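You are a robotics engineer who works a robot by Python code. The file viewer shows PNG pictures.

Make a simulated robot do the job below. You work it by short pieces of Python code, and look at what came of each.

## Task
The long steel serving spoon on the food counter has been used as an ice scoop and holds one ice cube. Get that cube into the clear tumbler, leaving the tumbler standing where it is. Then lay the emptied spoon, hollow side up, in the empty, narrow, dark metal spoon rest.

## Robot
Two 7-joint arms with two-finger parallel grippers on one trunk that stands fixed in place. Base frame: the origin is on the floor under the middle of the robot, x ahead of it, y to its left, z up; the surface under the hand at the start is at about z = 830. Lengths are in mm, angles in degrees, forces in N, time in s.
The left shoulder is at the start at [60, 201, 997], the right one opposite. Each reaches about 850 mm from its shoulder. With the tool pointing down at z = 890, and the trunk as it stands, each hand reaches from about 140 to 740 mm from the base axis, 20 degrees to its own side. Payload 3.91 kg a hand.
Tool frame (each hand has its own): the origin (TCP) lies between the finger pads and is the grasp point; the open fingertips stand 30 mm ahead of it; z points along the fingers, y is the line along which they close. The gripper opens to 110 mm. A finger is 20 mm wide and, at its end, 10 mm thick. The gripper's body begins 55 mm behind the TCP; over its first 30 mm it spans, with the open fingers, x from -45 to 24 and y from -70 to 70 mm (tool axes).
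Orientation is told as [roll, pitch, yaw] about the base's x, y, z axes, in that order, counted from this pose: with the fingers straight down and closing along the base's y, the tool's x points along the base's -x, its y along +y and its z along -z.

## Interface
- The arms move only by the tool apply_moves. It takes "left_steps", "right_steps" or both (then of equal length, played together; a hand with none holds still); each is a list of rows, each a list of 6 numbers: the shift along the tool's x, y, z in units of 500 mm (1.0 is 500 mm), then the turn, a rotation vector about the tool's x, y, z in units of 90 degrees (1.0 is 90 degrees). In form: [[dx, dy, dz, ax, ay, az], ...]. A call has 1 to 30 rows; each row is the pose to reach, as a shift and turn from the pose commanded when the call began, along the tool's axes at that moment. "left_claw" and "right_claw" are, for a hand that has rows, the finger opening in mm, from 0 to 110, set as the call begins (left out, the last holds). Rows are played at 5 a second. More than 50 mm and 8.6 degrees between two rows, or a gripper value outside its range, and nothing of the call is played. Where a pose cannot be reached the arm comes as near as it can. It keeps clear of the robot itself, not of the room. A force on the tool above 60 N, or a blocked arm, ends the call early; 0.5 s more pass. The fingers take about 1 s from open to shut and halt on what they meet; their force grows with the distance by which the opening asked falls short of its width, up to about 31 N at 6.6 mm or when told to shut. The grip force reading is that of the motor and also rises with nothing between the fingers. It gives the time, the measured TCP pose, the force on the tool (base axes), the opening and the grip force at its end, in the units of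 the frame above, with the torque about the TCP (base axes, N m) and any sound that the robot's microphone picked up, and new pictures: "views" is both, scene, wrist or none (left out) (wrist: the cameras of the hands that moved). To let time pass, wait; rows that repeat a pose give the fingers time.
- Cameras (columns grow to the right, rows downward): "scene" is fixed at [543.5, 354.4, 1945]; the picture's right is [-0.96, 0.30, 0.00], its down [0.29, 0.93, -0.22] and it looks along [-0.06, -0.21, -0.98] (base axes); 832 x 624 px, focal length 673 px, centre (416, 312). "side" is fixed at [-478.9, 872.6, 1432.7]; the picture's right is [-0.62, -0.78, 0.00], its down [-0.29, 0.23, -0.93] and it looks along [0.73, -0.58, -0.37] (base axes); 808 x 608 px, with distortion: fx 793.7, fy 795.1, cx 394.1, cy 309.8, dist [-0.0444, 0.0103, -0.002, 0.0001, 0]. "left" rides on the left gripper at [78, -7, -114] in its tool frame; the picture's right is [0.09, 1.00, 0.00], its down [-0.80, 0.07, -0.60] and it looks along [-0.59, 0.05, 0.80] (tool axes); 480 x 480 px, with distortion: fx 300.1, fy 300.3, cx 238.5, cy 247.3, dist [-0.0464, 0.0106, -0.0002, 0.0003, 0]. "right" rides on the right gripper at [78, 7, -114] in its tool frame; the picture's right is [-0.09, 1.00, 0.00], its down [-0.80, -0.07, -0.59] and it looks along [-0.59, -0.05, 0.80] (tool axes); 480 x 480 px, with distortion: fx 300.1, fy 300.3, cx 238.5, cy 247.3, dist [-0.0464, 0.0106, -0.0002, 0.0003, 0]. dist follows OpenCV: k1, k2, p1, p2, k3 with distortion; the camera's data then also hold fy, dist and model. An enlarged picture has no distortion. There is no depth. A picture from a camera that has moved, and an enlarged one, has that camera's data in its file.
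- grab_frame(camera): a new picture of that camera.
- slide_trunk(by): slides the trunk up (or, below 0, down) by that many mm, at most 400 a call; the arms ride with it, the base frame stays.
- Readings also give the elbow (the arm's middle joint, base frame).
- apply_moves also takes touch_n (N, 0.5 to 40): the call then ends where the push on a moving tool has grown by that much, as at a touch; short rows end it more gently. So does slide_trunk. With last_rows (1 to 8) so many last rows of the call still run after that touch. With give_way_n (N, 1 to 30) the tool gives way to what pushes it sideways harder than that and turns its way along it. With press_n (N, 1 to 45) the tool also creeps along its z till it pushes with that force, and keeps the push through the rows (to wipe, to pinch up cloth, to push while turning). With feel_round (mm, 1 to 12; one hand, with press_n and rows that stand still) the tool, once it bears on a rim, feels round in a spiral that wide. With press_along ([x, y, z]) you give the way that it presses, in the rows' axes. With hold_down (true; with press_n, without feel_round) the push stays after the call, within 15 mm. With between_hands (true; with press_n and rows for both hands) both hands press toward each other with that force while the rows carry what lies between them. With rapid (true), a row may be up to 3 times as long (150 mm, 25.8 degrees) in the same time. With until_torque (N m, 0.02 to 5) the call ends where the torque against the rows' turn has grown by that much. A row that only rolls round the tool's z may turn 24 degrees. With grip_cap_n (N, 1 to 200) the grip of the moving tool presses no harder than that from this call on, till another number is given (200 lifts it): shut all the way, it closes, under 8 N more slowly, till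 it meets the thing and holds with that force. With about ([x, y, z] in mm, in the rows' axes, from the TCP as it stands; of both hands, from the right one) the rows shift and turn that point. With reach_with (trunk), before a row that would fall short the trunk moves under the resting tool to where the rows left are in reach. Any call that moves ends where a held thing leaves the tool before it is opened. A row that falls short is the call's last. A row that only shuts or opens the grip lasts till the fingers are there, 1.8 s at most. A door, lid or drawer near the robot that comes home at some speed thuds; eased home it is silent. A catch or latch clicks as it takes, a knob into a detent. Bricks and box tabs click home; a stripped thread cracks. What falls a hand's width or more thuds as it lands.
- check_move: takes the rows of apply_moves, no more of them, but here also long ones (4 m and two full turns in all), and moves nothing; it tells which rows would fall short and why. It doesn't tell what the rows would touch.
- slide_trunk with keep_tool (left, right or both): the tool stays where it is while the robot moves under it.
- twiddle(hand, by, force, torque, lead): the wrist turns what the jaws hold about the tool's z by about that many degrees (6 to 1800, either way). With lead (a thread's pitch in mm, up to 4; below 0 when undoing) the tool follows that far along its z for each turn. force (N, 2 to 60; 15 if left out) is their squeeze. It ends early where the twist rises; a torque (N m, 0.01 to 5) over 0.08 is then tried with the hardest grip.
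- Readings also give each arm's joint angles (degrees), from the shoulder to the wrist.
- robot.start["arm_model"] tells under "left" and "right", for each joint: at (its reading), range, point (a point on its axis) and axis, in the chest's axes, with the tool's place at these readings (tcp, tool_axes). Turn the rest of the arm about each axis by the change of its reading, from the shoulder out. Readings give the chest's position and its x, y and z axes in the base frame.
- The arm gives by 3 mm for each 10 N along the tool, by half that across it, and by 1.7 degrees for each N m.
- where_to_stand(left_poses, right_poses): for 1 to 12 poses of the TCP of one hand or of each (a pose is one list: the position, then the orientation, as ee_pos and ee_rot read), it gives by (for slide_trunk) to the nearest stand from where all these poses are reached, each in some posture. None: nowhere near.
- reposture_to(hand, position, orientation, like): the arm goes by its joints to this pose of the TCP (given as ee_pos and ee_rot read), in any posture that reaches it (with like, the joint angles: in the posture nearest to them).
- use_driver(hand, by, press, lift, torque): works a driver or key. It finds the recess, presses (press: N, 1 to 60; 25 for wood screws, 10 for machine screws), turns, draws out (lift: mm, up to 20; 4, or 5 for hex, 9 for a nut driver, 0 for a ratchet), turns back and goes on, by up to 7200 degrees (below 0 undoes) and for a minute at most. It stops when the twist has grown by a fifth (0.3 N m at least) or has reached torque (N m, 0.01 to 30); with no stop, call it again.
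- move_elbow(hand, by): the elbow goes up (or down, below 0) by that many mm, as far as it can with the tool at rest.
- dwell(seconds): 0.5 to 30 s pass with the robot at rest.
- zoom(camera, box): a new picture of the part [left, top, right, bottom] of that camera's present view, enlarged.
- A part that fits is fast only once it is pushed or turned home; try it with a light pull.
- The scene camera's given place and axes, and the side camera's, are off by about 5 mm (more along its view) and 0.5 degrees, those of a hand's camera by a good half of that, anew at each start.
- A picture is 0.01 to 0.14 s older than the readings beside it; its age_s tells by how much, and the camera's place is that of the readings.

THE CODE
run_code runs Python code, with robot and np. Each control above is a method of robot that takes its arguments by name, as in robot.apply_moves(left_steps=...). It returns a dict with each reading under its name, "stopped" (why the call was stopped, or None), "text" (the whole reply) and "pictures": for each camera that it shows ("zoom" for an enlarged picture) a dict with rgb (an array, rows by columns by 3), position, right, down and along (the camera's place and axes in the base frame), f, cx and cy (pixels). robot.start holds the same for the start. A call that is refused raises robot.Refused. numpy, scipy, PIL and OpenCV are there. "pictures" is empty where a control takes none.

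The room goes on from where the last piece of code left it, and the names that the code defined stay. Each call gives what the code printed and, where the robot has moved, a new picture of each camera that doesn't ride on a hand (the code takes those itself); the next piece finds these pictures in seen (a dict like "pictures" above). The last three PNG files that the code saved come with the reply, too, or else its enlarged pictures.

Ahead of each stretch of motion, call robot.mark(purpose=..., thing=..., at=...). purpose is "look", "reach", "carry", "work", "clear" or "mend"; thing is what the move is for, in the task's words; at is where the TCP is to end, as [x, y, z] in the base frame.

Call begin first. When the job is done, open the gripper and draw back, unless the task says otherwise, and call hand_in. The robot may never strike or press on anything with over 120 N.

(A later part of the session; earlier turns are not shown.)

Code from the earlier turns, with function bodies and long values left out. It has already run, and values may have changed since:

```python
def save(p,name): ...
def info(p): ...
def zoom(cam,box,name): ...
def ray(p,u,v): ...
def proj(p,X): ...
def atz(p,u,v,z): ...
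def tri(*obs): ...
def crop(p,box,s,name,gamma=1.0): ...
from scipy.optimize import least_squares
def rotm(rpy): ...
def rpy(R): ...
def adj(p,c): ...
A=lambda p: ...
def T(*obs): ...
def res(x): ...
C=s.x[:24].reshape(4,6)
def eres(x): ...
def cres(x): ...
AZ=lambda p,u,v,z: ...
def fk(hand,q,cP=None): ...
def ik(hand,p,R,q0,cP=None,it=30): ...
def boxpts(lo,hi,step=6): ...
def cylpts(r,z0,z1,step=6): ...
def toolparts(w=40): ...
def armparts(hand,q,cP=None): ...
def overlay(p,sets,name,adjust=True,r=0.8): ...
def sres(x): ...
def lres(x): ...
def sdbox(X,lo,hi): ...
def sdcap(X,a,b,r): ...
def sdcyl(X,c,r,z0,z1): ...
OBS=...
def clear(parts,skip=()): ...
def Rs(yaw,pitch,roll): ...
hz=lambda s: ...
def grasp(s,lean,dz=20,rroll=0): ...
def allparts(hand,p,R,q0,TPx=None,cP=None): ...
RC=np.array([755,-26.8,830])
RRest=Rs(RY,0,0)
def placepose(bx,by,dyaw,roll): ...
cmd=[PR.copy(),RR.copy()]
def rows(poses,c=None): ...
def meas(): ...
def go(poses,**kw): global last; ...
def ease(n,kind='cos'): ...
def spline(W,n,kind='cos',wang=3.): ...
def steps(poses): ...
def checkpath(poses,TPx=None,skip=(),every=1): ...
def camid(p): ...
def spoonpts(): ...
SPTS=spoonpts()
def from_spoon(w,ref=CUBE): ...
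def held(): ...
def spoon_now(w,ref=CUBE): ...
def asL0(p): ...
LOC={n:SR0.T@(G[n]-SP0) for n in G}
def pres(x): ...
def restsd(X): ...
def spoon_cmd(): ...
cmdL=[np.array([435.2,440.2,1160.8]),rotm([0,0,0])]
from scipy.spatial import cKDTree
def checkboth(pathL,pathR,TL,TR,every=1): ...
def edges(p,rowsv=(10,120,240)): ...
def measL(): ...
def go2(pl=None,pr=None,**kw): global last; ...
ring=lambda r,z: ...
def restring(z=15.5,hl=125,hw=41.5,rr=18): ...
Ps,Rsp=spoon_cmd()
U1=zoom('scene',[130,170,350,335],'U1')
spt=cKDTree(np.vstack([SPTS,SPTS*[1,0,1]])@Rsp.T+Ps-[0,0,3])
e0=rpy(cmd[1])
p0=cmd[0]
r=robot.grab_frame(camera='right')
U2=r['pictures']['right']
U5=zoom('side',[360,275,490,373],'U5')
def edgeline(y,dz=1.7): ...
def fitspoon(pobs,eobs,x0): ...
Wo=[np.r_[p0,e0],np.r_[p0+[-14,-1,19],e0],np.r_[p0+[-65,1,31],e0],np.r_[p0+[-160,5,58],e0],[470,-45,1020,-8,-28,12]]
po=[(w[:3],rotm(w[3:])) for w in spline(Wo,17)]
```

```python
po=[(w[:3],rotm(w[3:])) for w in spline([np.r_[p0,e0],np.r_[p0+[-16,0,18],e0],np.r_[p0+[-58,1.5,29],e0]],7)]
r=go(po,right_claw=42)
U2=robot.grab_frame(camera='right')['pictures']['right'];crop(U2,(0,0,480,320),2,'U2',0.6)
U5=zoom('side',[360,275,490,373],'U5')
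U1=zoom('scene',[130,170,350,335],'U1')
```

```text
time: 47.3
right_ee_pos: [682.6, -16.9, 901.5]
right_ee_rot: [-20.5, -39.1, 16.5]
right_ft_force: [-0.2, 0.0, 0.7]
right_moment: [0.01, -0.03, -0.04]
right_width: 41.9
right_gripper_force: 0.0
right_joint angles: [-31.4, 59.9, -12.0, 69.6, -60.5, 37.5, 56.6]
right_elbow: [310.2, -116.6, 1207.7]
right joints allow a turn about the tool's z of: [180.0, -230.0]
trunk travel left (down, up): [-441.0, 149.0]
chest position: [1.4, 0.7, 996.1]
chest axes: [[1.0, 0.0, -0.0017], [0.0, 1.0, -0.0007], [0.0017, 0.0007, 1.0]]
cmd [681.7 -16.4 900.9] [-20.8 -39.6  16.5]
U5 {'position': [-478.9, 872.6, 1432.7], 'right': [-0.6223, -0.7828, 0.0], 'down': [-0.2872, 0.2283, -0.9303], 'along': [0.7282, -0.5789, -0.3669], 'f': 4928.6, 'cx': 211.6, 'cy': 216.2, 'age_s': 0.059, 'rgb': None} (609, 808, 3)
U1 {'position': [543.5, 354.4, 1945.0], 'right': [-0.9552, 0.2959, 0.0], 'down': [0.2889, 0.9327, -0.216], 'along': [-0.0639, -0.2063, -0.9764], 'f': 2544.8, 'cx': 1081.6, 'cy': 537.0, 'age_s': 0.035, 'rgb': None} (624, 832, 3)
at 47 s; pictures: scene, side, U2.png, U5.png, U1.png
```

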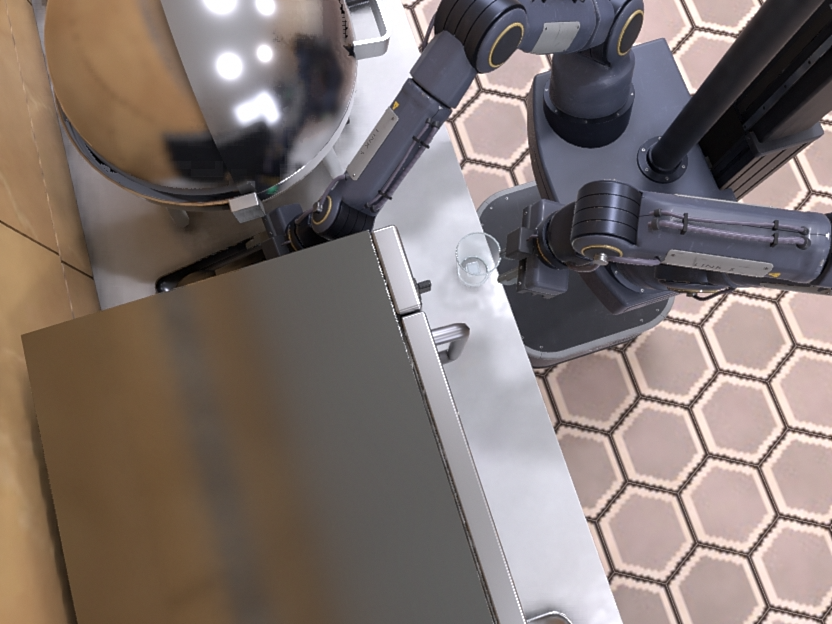

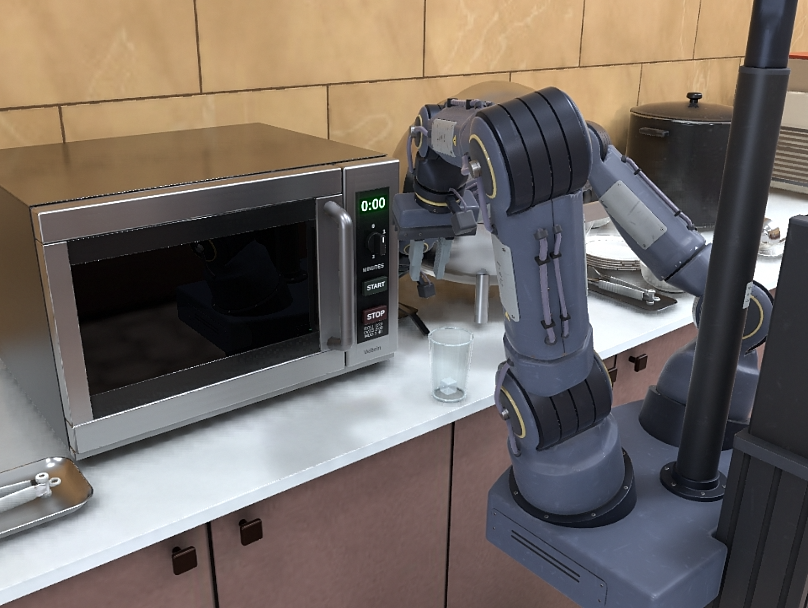

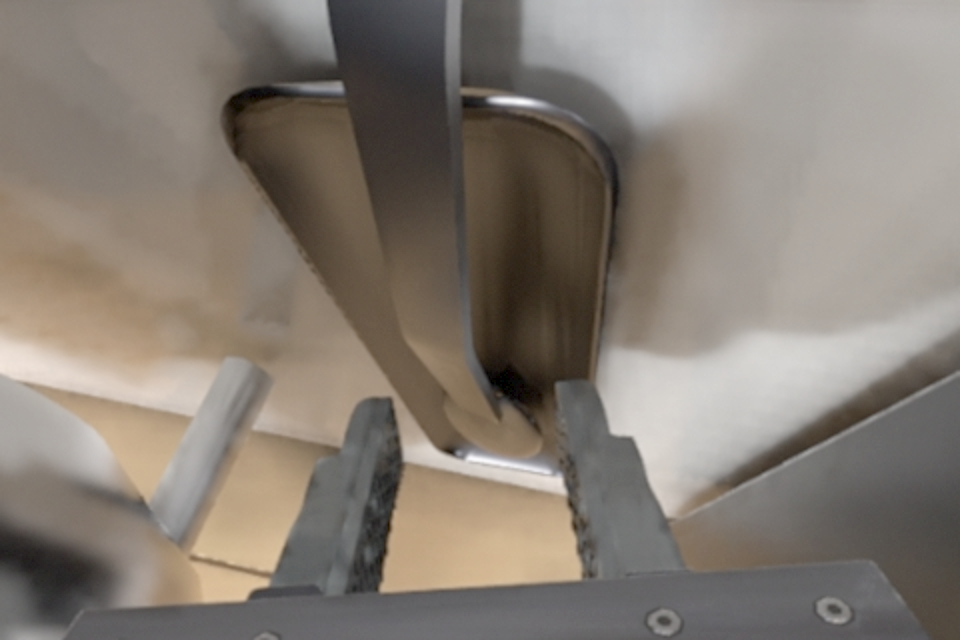

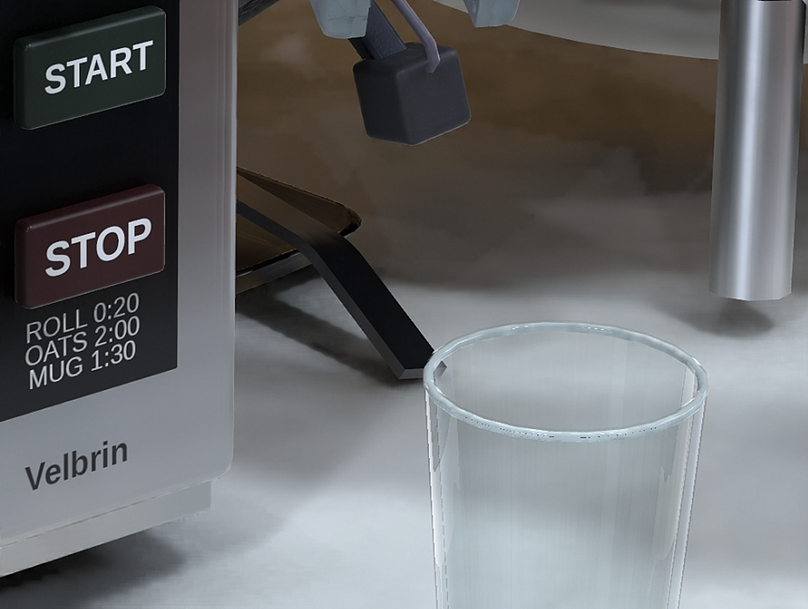

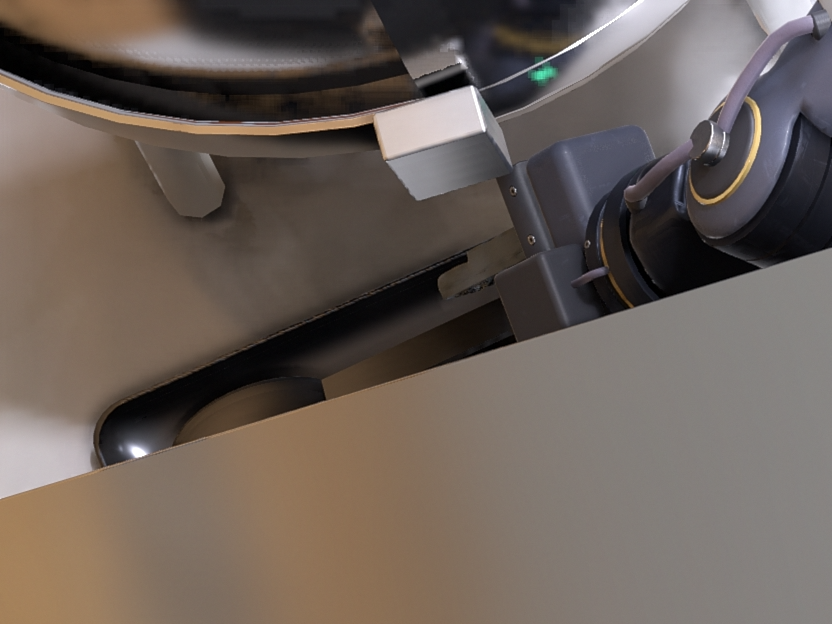

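```python
U6=zoom('right',[195,150,305,260],'U6');crop(U6,(0,0,480,480),2,'U6',0.55)
U7=zoom('side',[385,295,445,345],'U7');crop(U7,(0,0,808,609),1,'U7',0.6)
U8=zoom('left',[130,170,250,290],'U8');crop(U8,(0,0,480,480),1.6,'U8',0.6)
```

```text
U6 {'position': [546.5, -7.6, 932.5], 'right': [0.0127, 0.9763, -0.2162], 'down': [0.2033, 0.2091, 0.9565], 'along': [0.9791, -0.0561, -0.1958], 'f': 1301.1, 'cx': 189.5, 'cy': 424.4, 'age_s': 0.018, 'rgb': None} (480, 480, 3)
U7 {'position': [-478.9, 872.6, 1432.7], 'right': [-0.6223, -0.7828, 0.0], 'down': [-0.2872, 0.2283, -0.9303], 'along': [0.7282, -0.5789, -0.3669], 'f': 9679.2, 'cx': 149.2, 'cy': 180.0, 'age_s': 0.059, 'rgb': None} (609, 808, 3)
U8 {'position': [237.3, 198.9, 1157.4], 'right': [0.331, 0.943, -0.0335], 'down': [0.5315, -0.1571, 0.8324], 'along': [0.7797, -0.2933, -0.5532], 'f': 1190.2, 'cx': 434.1, 'cy': 309.3, 'age_s': 0.042, 'rgb': None} (480, 480, 3)
at 47 s; pictures: U6.png, U7.png, U8.png
```

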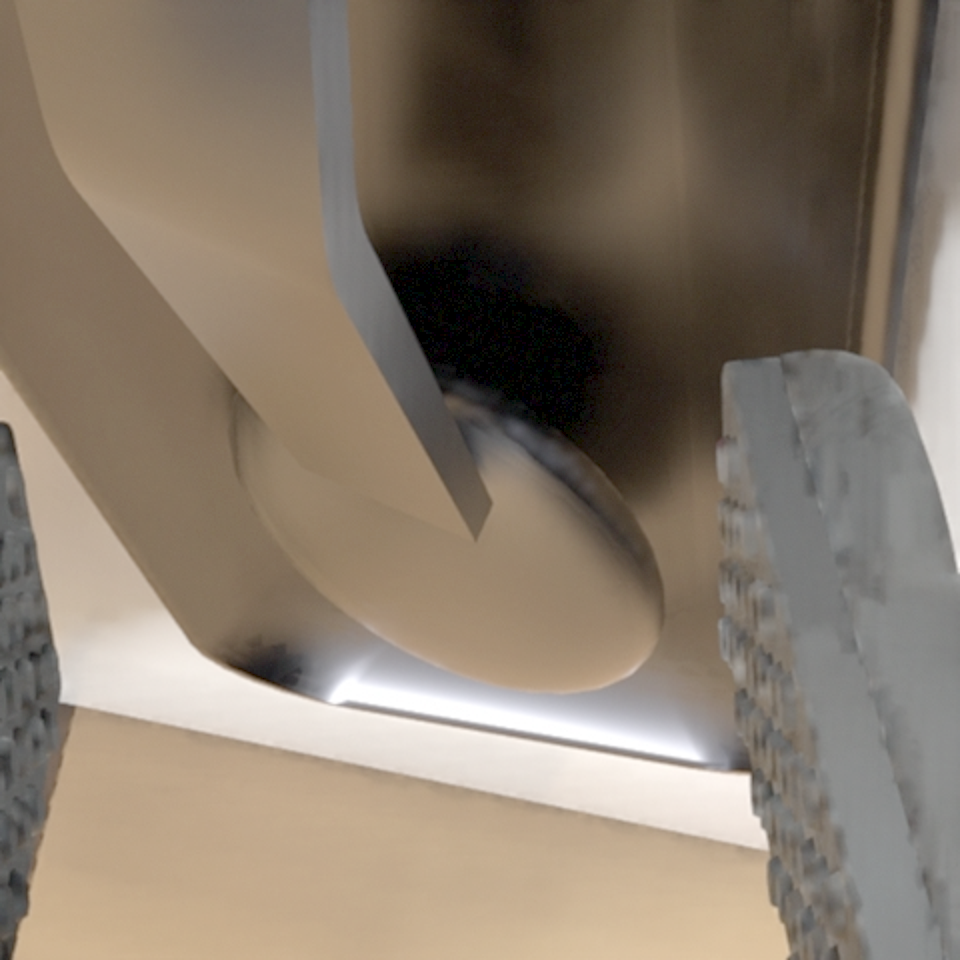

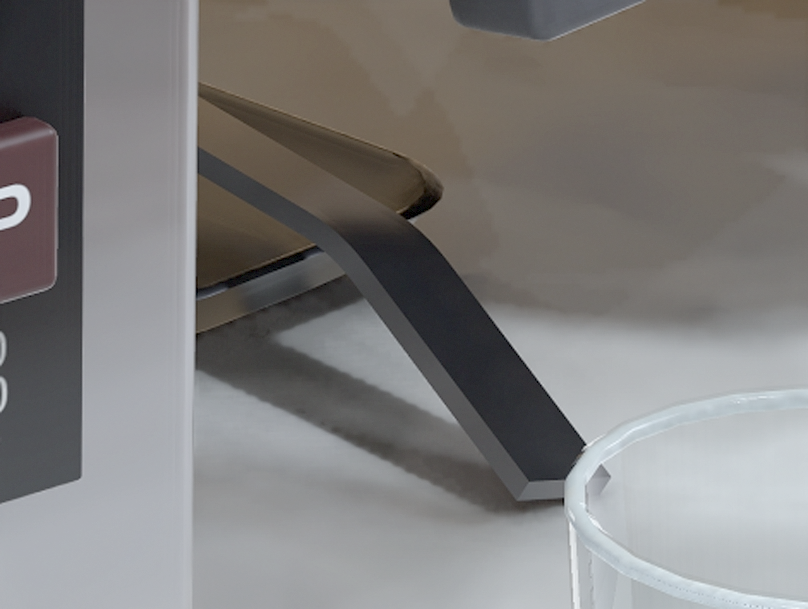

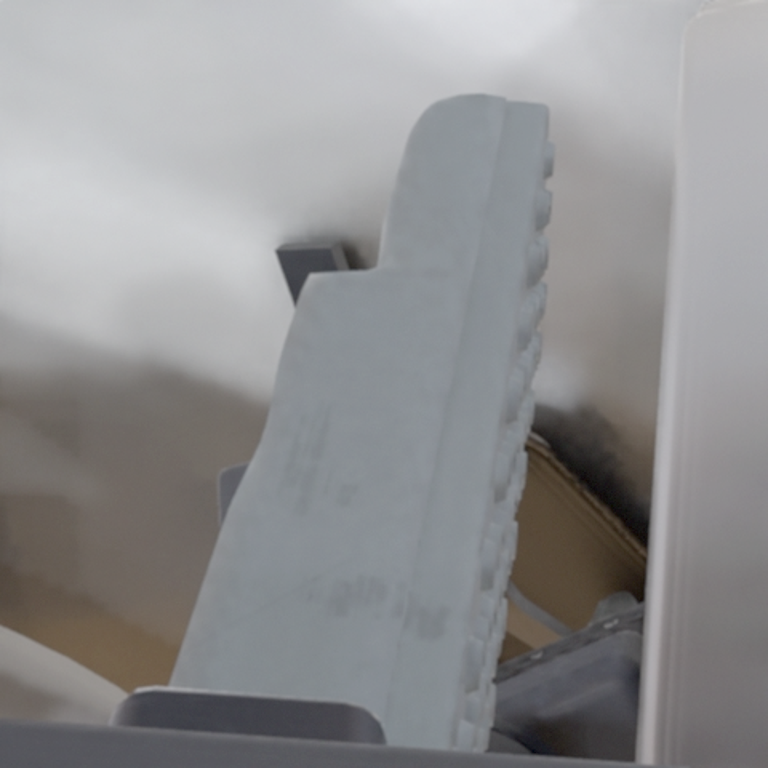

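```python
U8a=adj(U8,C[2])
obs=[('tailN',A(U7),528,482,0.3),('tailF',A(U7),612,477,0.3),('tailN',U8a,331/1.6,247/1.6,3),('tailF',U8a,276/1.6,250/1.6,3),('neckF',A(U1),322,379,0.7),('neckN',A(U6),477/2,541/2,2.5),('neckF',A(U6),310/2,466/2,2.5)]
eo=[(9,U7,200,147),(9,U7,300,209),(9,U7,440,358),(-9,U7,210,97),(-9,U7,340,178),(-9,U7,500,333)]
def rs(x):
    R=Rs(*x[3:]);r=[]
    for n,p,u,v,sg in obs:
        o,d=ray(p,u,v);r+=list(np.cross(d,x[:3]+R@LOC[n]-o)/sg)
    for y,p,u,v in eo:
        o,d=ray(A(p),u,v);r.append(np.linalg.norm(np.cross(edgeline(y)@R.T+x[:3]-o,d),axis=1).min()/0.5)
    return r+[(x[2]-831.3)/1]
f=least_squares(rs,[557,-31,831,3,-0.6,14]);print(f.x,np.abs(f.fun).max())
Pn,Rn=f.x[:3],Rs(*f.x[3:])
print('bowl in rest',RRest.T@(Pn+Rn@[256,-1.9,7.3]-RC),'tail',RRest.T@(Pn-RC))
overlay(U7,[(SPTS@Rn.T+Pn,'lime'),(restring(),'red')],'o1')
U6b=dict(U6);U6b['rgb']=(255*(U6['rgb']/255.)**0.55).astype(np.uint8)
overlay(U6b,[(SPTS@Rn.T+Pn,'lime'),(restring(),'red')],'o2')
```

```text
[554.6 -30.6 831.4   2.6  -1.3  13.4] 1.3006521875727448
bowl in rest [55.3 -3.2 13.8] tail [-199.    23.8    1.4]
at 47 s; pictures: o1.png, o2.png
```

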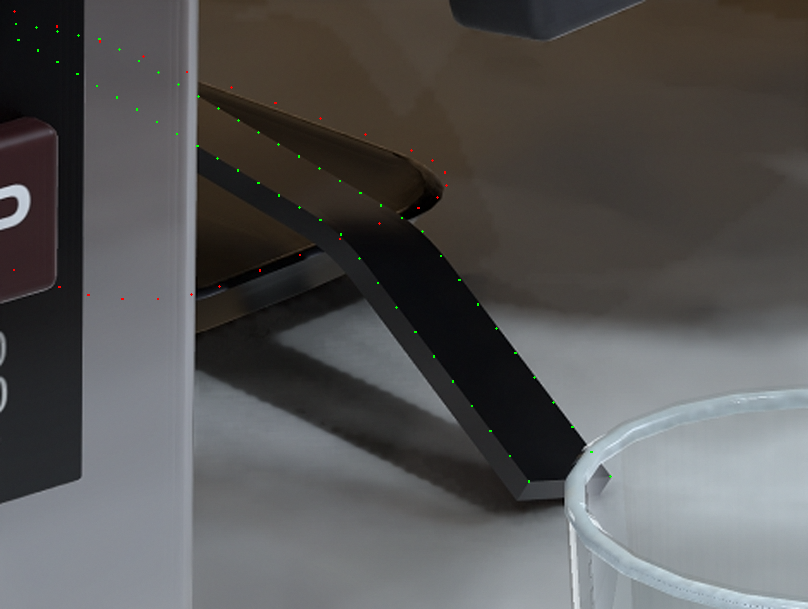

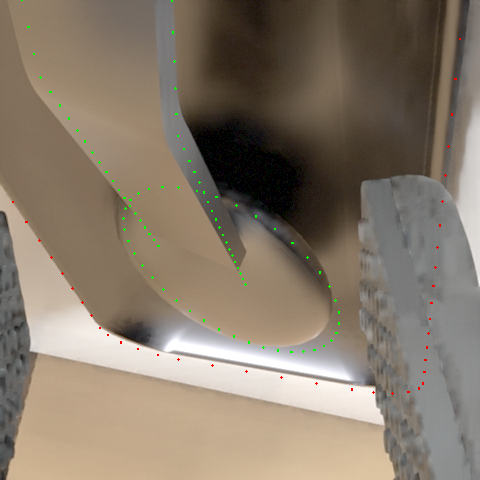

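```python
Wo=[np.r_[cmd[0],e0],np.r_[p0+[-160,5,58],e0],[465,-45,1025,-8,-28,12]]
po=[(w[:3],rotm(w[3:])) for w in spline(Wo,14)]
checkpath(po,toolparts(70),skip=['counter'],every=2)
robot.mark(purpose='clear',thing='emptied spoon in the spoon rest',at=po[-1][0].tolist())
r=go2([tuple(cmdL)]*len(po),po,right_claw=70,left_claw=70)
F1=zoom('scene',[130,170,350,335],'F1')
F2=zoom('side',[370,290,530,410],'F2')
F3=robot.grab_frame(camera='right')['pictures']['right'];crop(F3,(60,40,420,320),2.5,'F3',0.7)
```

```text
0 [678.1 -16.1 901.4] [-32.  60. -13.  70. -61.  37.  58.] 0 [(15.9, 'body', 'dish'), (18.1, 'fing', 'rest'), (18.7, 'fing', 'spoon')]
2 [651.3 -14.2 906.4] [-35.  57. -15.  77. -63.  36.  63.] 0 [(18.3, 'body', 'dish'), (23.2, 'fing', 'spoon'), (24.7, 'fing', 'rest')]
4 [606.1 -13.  919.4] [-41.  51. -17.  87. -66.  36.  69.] 0 [(26.3, 'body', 'dish'), (28.5, 'body', 'mw'), (30.7, 'fing', 'dish')]
6 [557.2 -14.1 941.2] [-46.  44. -18.  96. -66.  38.  72.] 0 [(30.1, 'body', 'mw'), (33.4, 'body', 'dish'), (36.2, 'fing', 'dish')]
8 [513.4 -23.2 972.1] [-46.  35. -14. 102. -60.  42.  65.] 0 [(37.6, 'fing', 'dish'), (40.9, 'body', 'dish'), (46.6, 'body', 'mw')]
10 [ 482.3  -35.6 1003.1] [-44.  26.  -9. 104. -50.  47.  54.] 0 [(34.3, 'fing', 'dish'), (51.8, 'body', 'dish'), (67.3, 'body', 'mw')]
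12 [ 466.9  -43.9 1022.4] [-42.  22.  -6. 103. -43.  50.  48.] 0 [(34.5, 'fing', 'dish'), (56.2, 'body', 'dish'), (81.4, 'body', 'mw')]
13 [ 465.  -45. 1025.] [-41.  21.  -6. 103. -42.  51.  47.] 0 [(34.1, 'fing', 'dish'), (56.6, 'body', 'dish'), (83.3, 'body', 'mw')]
steps (np.float64(27.61953886334206), np.float64(3.144598791928527))
time: 50.5
left_ee_pos: [342.2, 158.4, 1076.8]
left_ee_rot: [-0.3, -19.9, -23.9]
left_ft_force: [0.0, -0.4, 0.7]
left_moment: [-0.01, -0.01, 0.02]
left_width: 70.0
left_gripper_force: 0.0
left_joint angles: [-19.1, -10.0, 6.1, 115.0, -18.5, 64.0, 4.6]
left_elbow: [4.3, 333.3, 1301.9]
right_ee_pos: [468.4, -44.1, 1028.7]
right_ee_rot: [-8.0, -27.4, 11.9]
right_ft_force: [0.0, 0.1, -0.3]
right_moment: [0.0, 0.01, -0.03]
right_width: 70.0
right_gripper_force: 0.0
right_joint angles: [-41.5, 21.5, -6.2, 102.1, -41.5, 52.0, 45.7]
right_elbow: [153.9, -233.1, 1317.5]
left joints allow a turn about the tool's z of: [180.0, -170.0]
right joints allow a turn about the tool's z of: [210.0, -230.0]
trunk travel left (down, up): [-441.0, 149.0]
chest position: [0.8, 0.4, 996.1]
chest axes: [[1.0, 0.0, -0.0011], [0.0, 1.0, -0.0004], [0.0011, 0.0004, 1.0]]
cmdL [ 345.  160. 1075.] [ -0. -20. -24.] cmd [ 465.  -45. 1025.] [ -8. -28.  12.]
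F1 {'position': [543.5, 354.4, 1945.0], 'right': [-0.9552, 0.2959, 0.0], 'down': [0.2889, 0.9327, -0.216], 'along': [-0.0639, -0.2063, -0.9764], 'f': 2544.8, 'cx': 1081.6, 'cy': 537.0, 'age_s': 0.038, 'rgb': None} (624, 832, 3)
F2 {'position': [-478.9, 872.6, 1432.7], 'right': [-0.6223, -0.7828, 0.0], 'down': [-0.2872, 0.2283, -0.9303], 'along': [0.7282, -0.5789, -0.3669], 'f': 3999.9, 'cx': 121.5, 'cy': 101.5, 'age_s': 0.062, 'rgb': None} (609, 808, 3)
at 50 s; pictures: scene, side, F1.png, F2.png, F3.png
```

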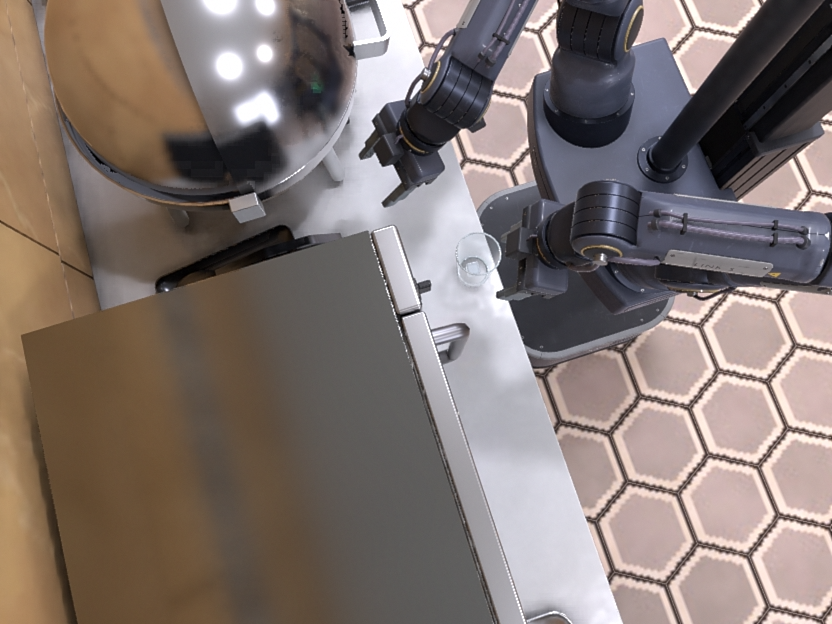

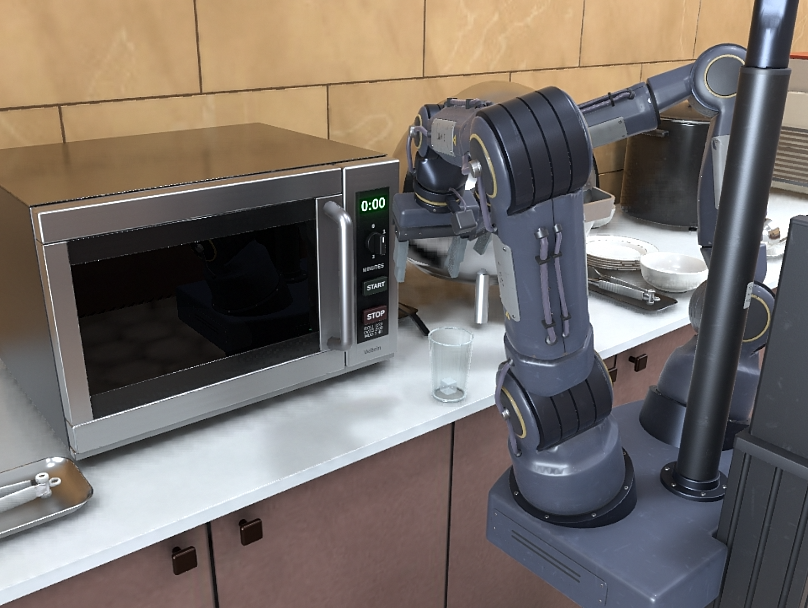

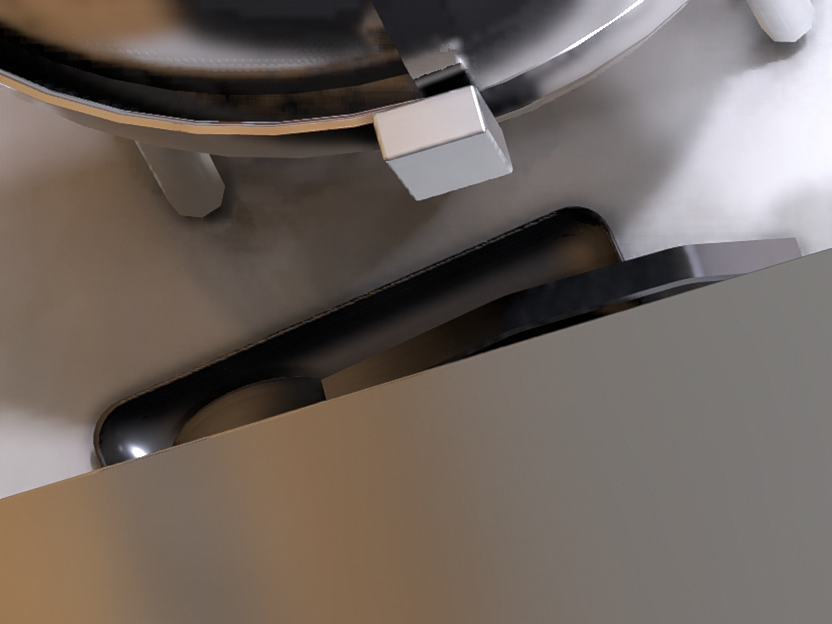

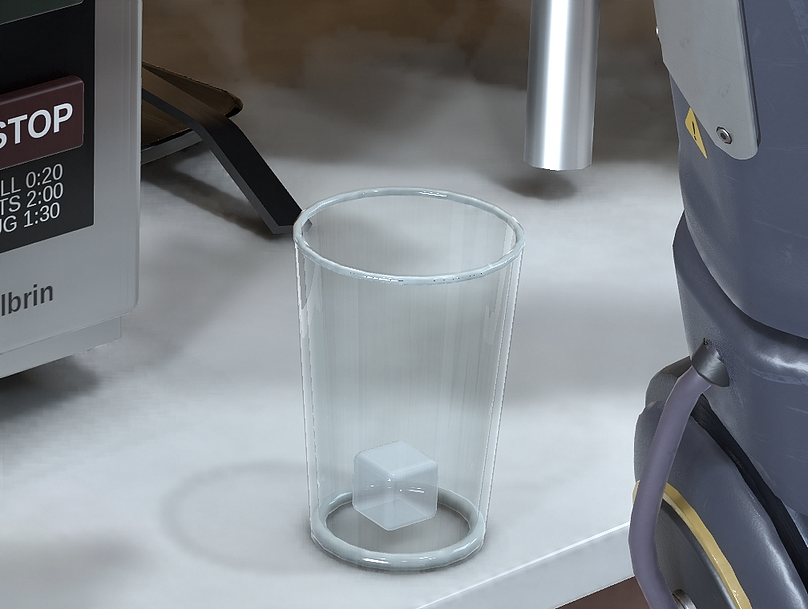

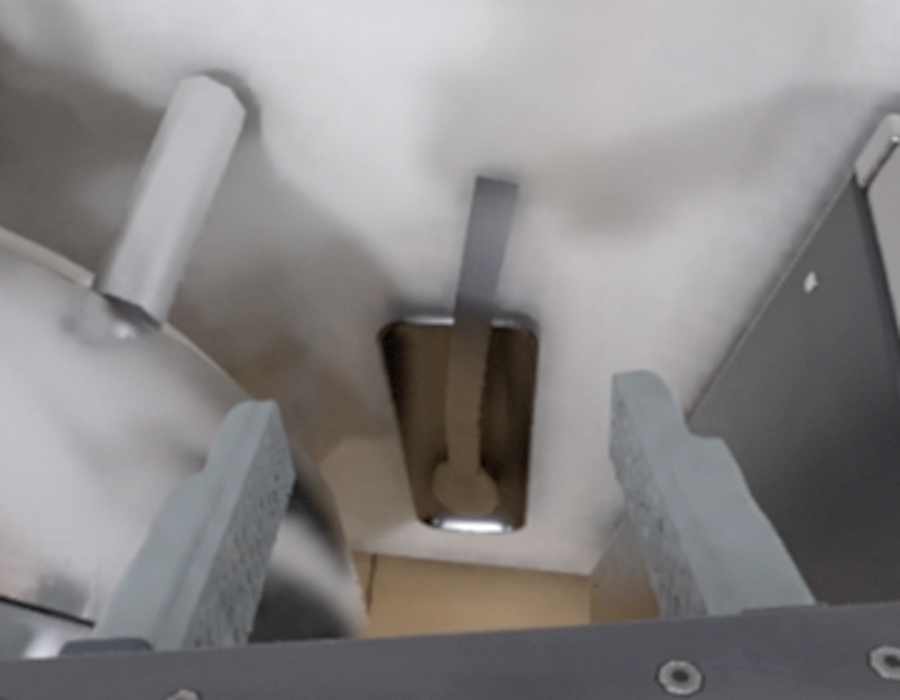

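Request:
hand_in()

```text
Handed in.
```

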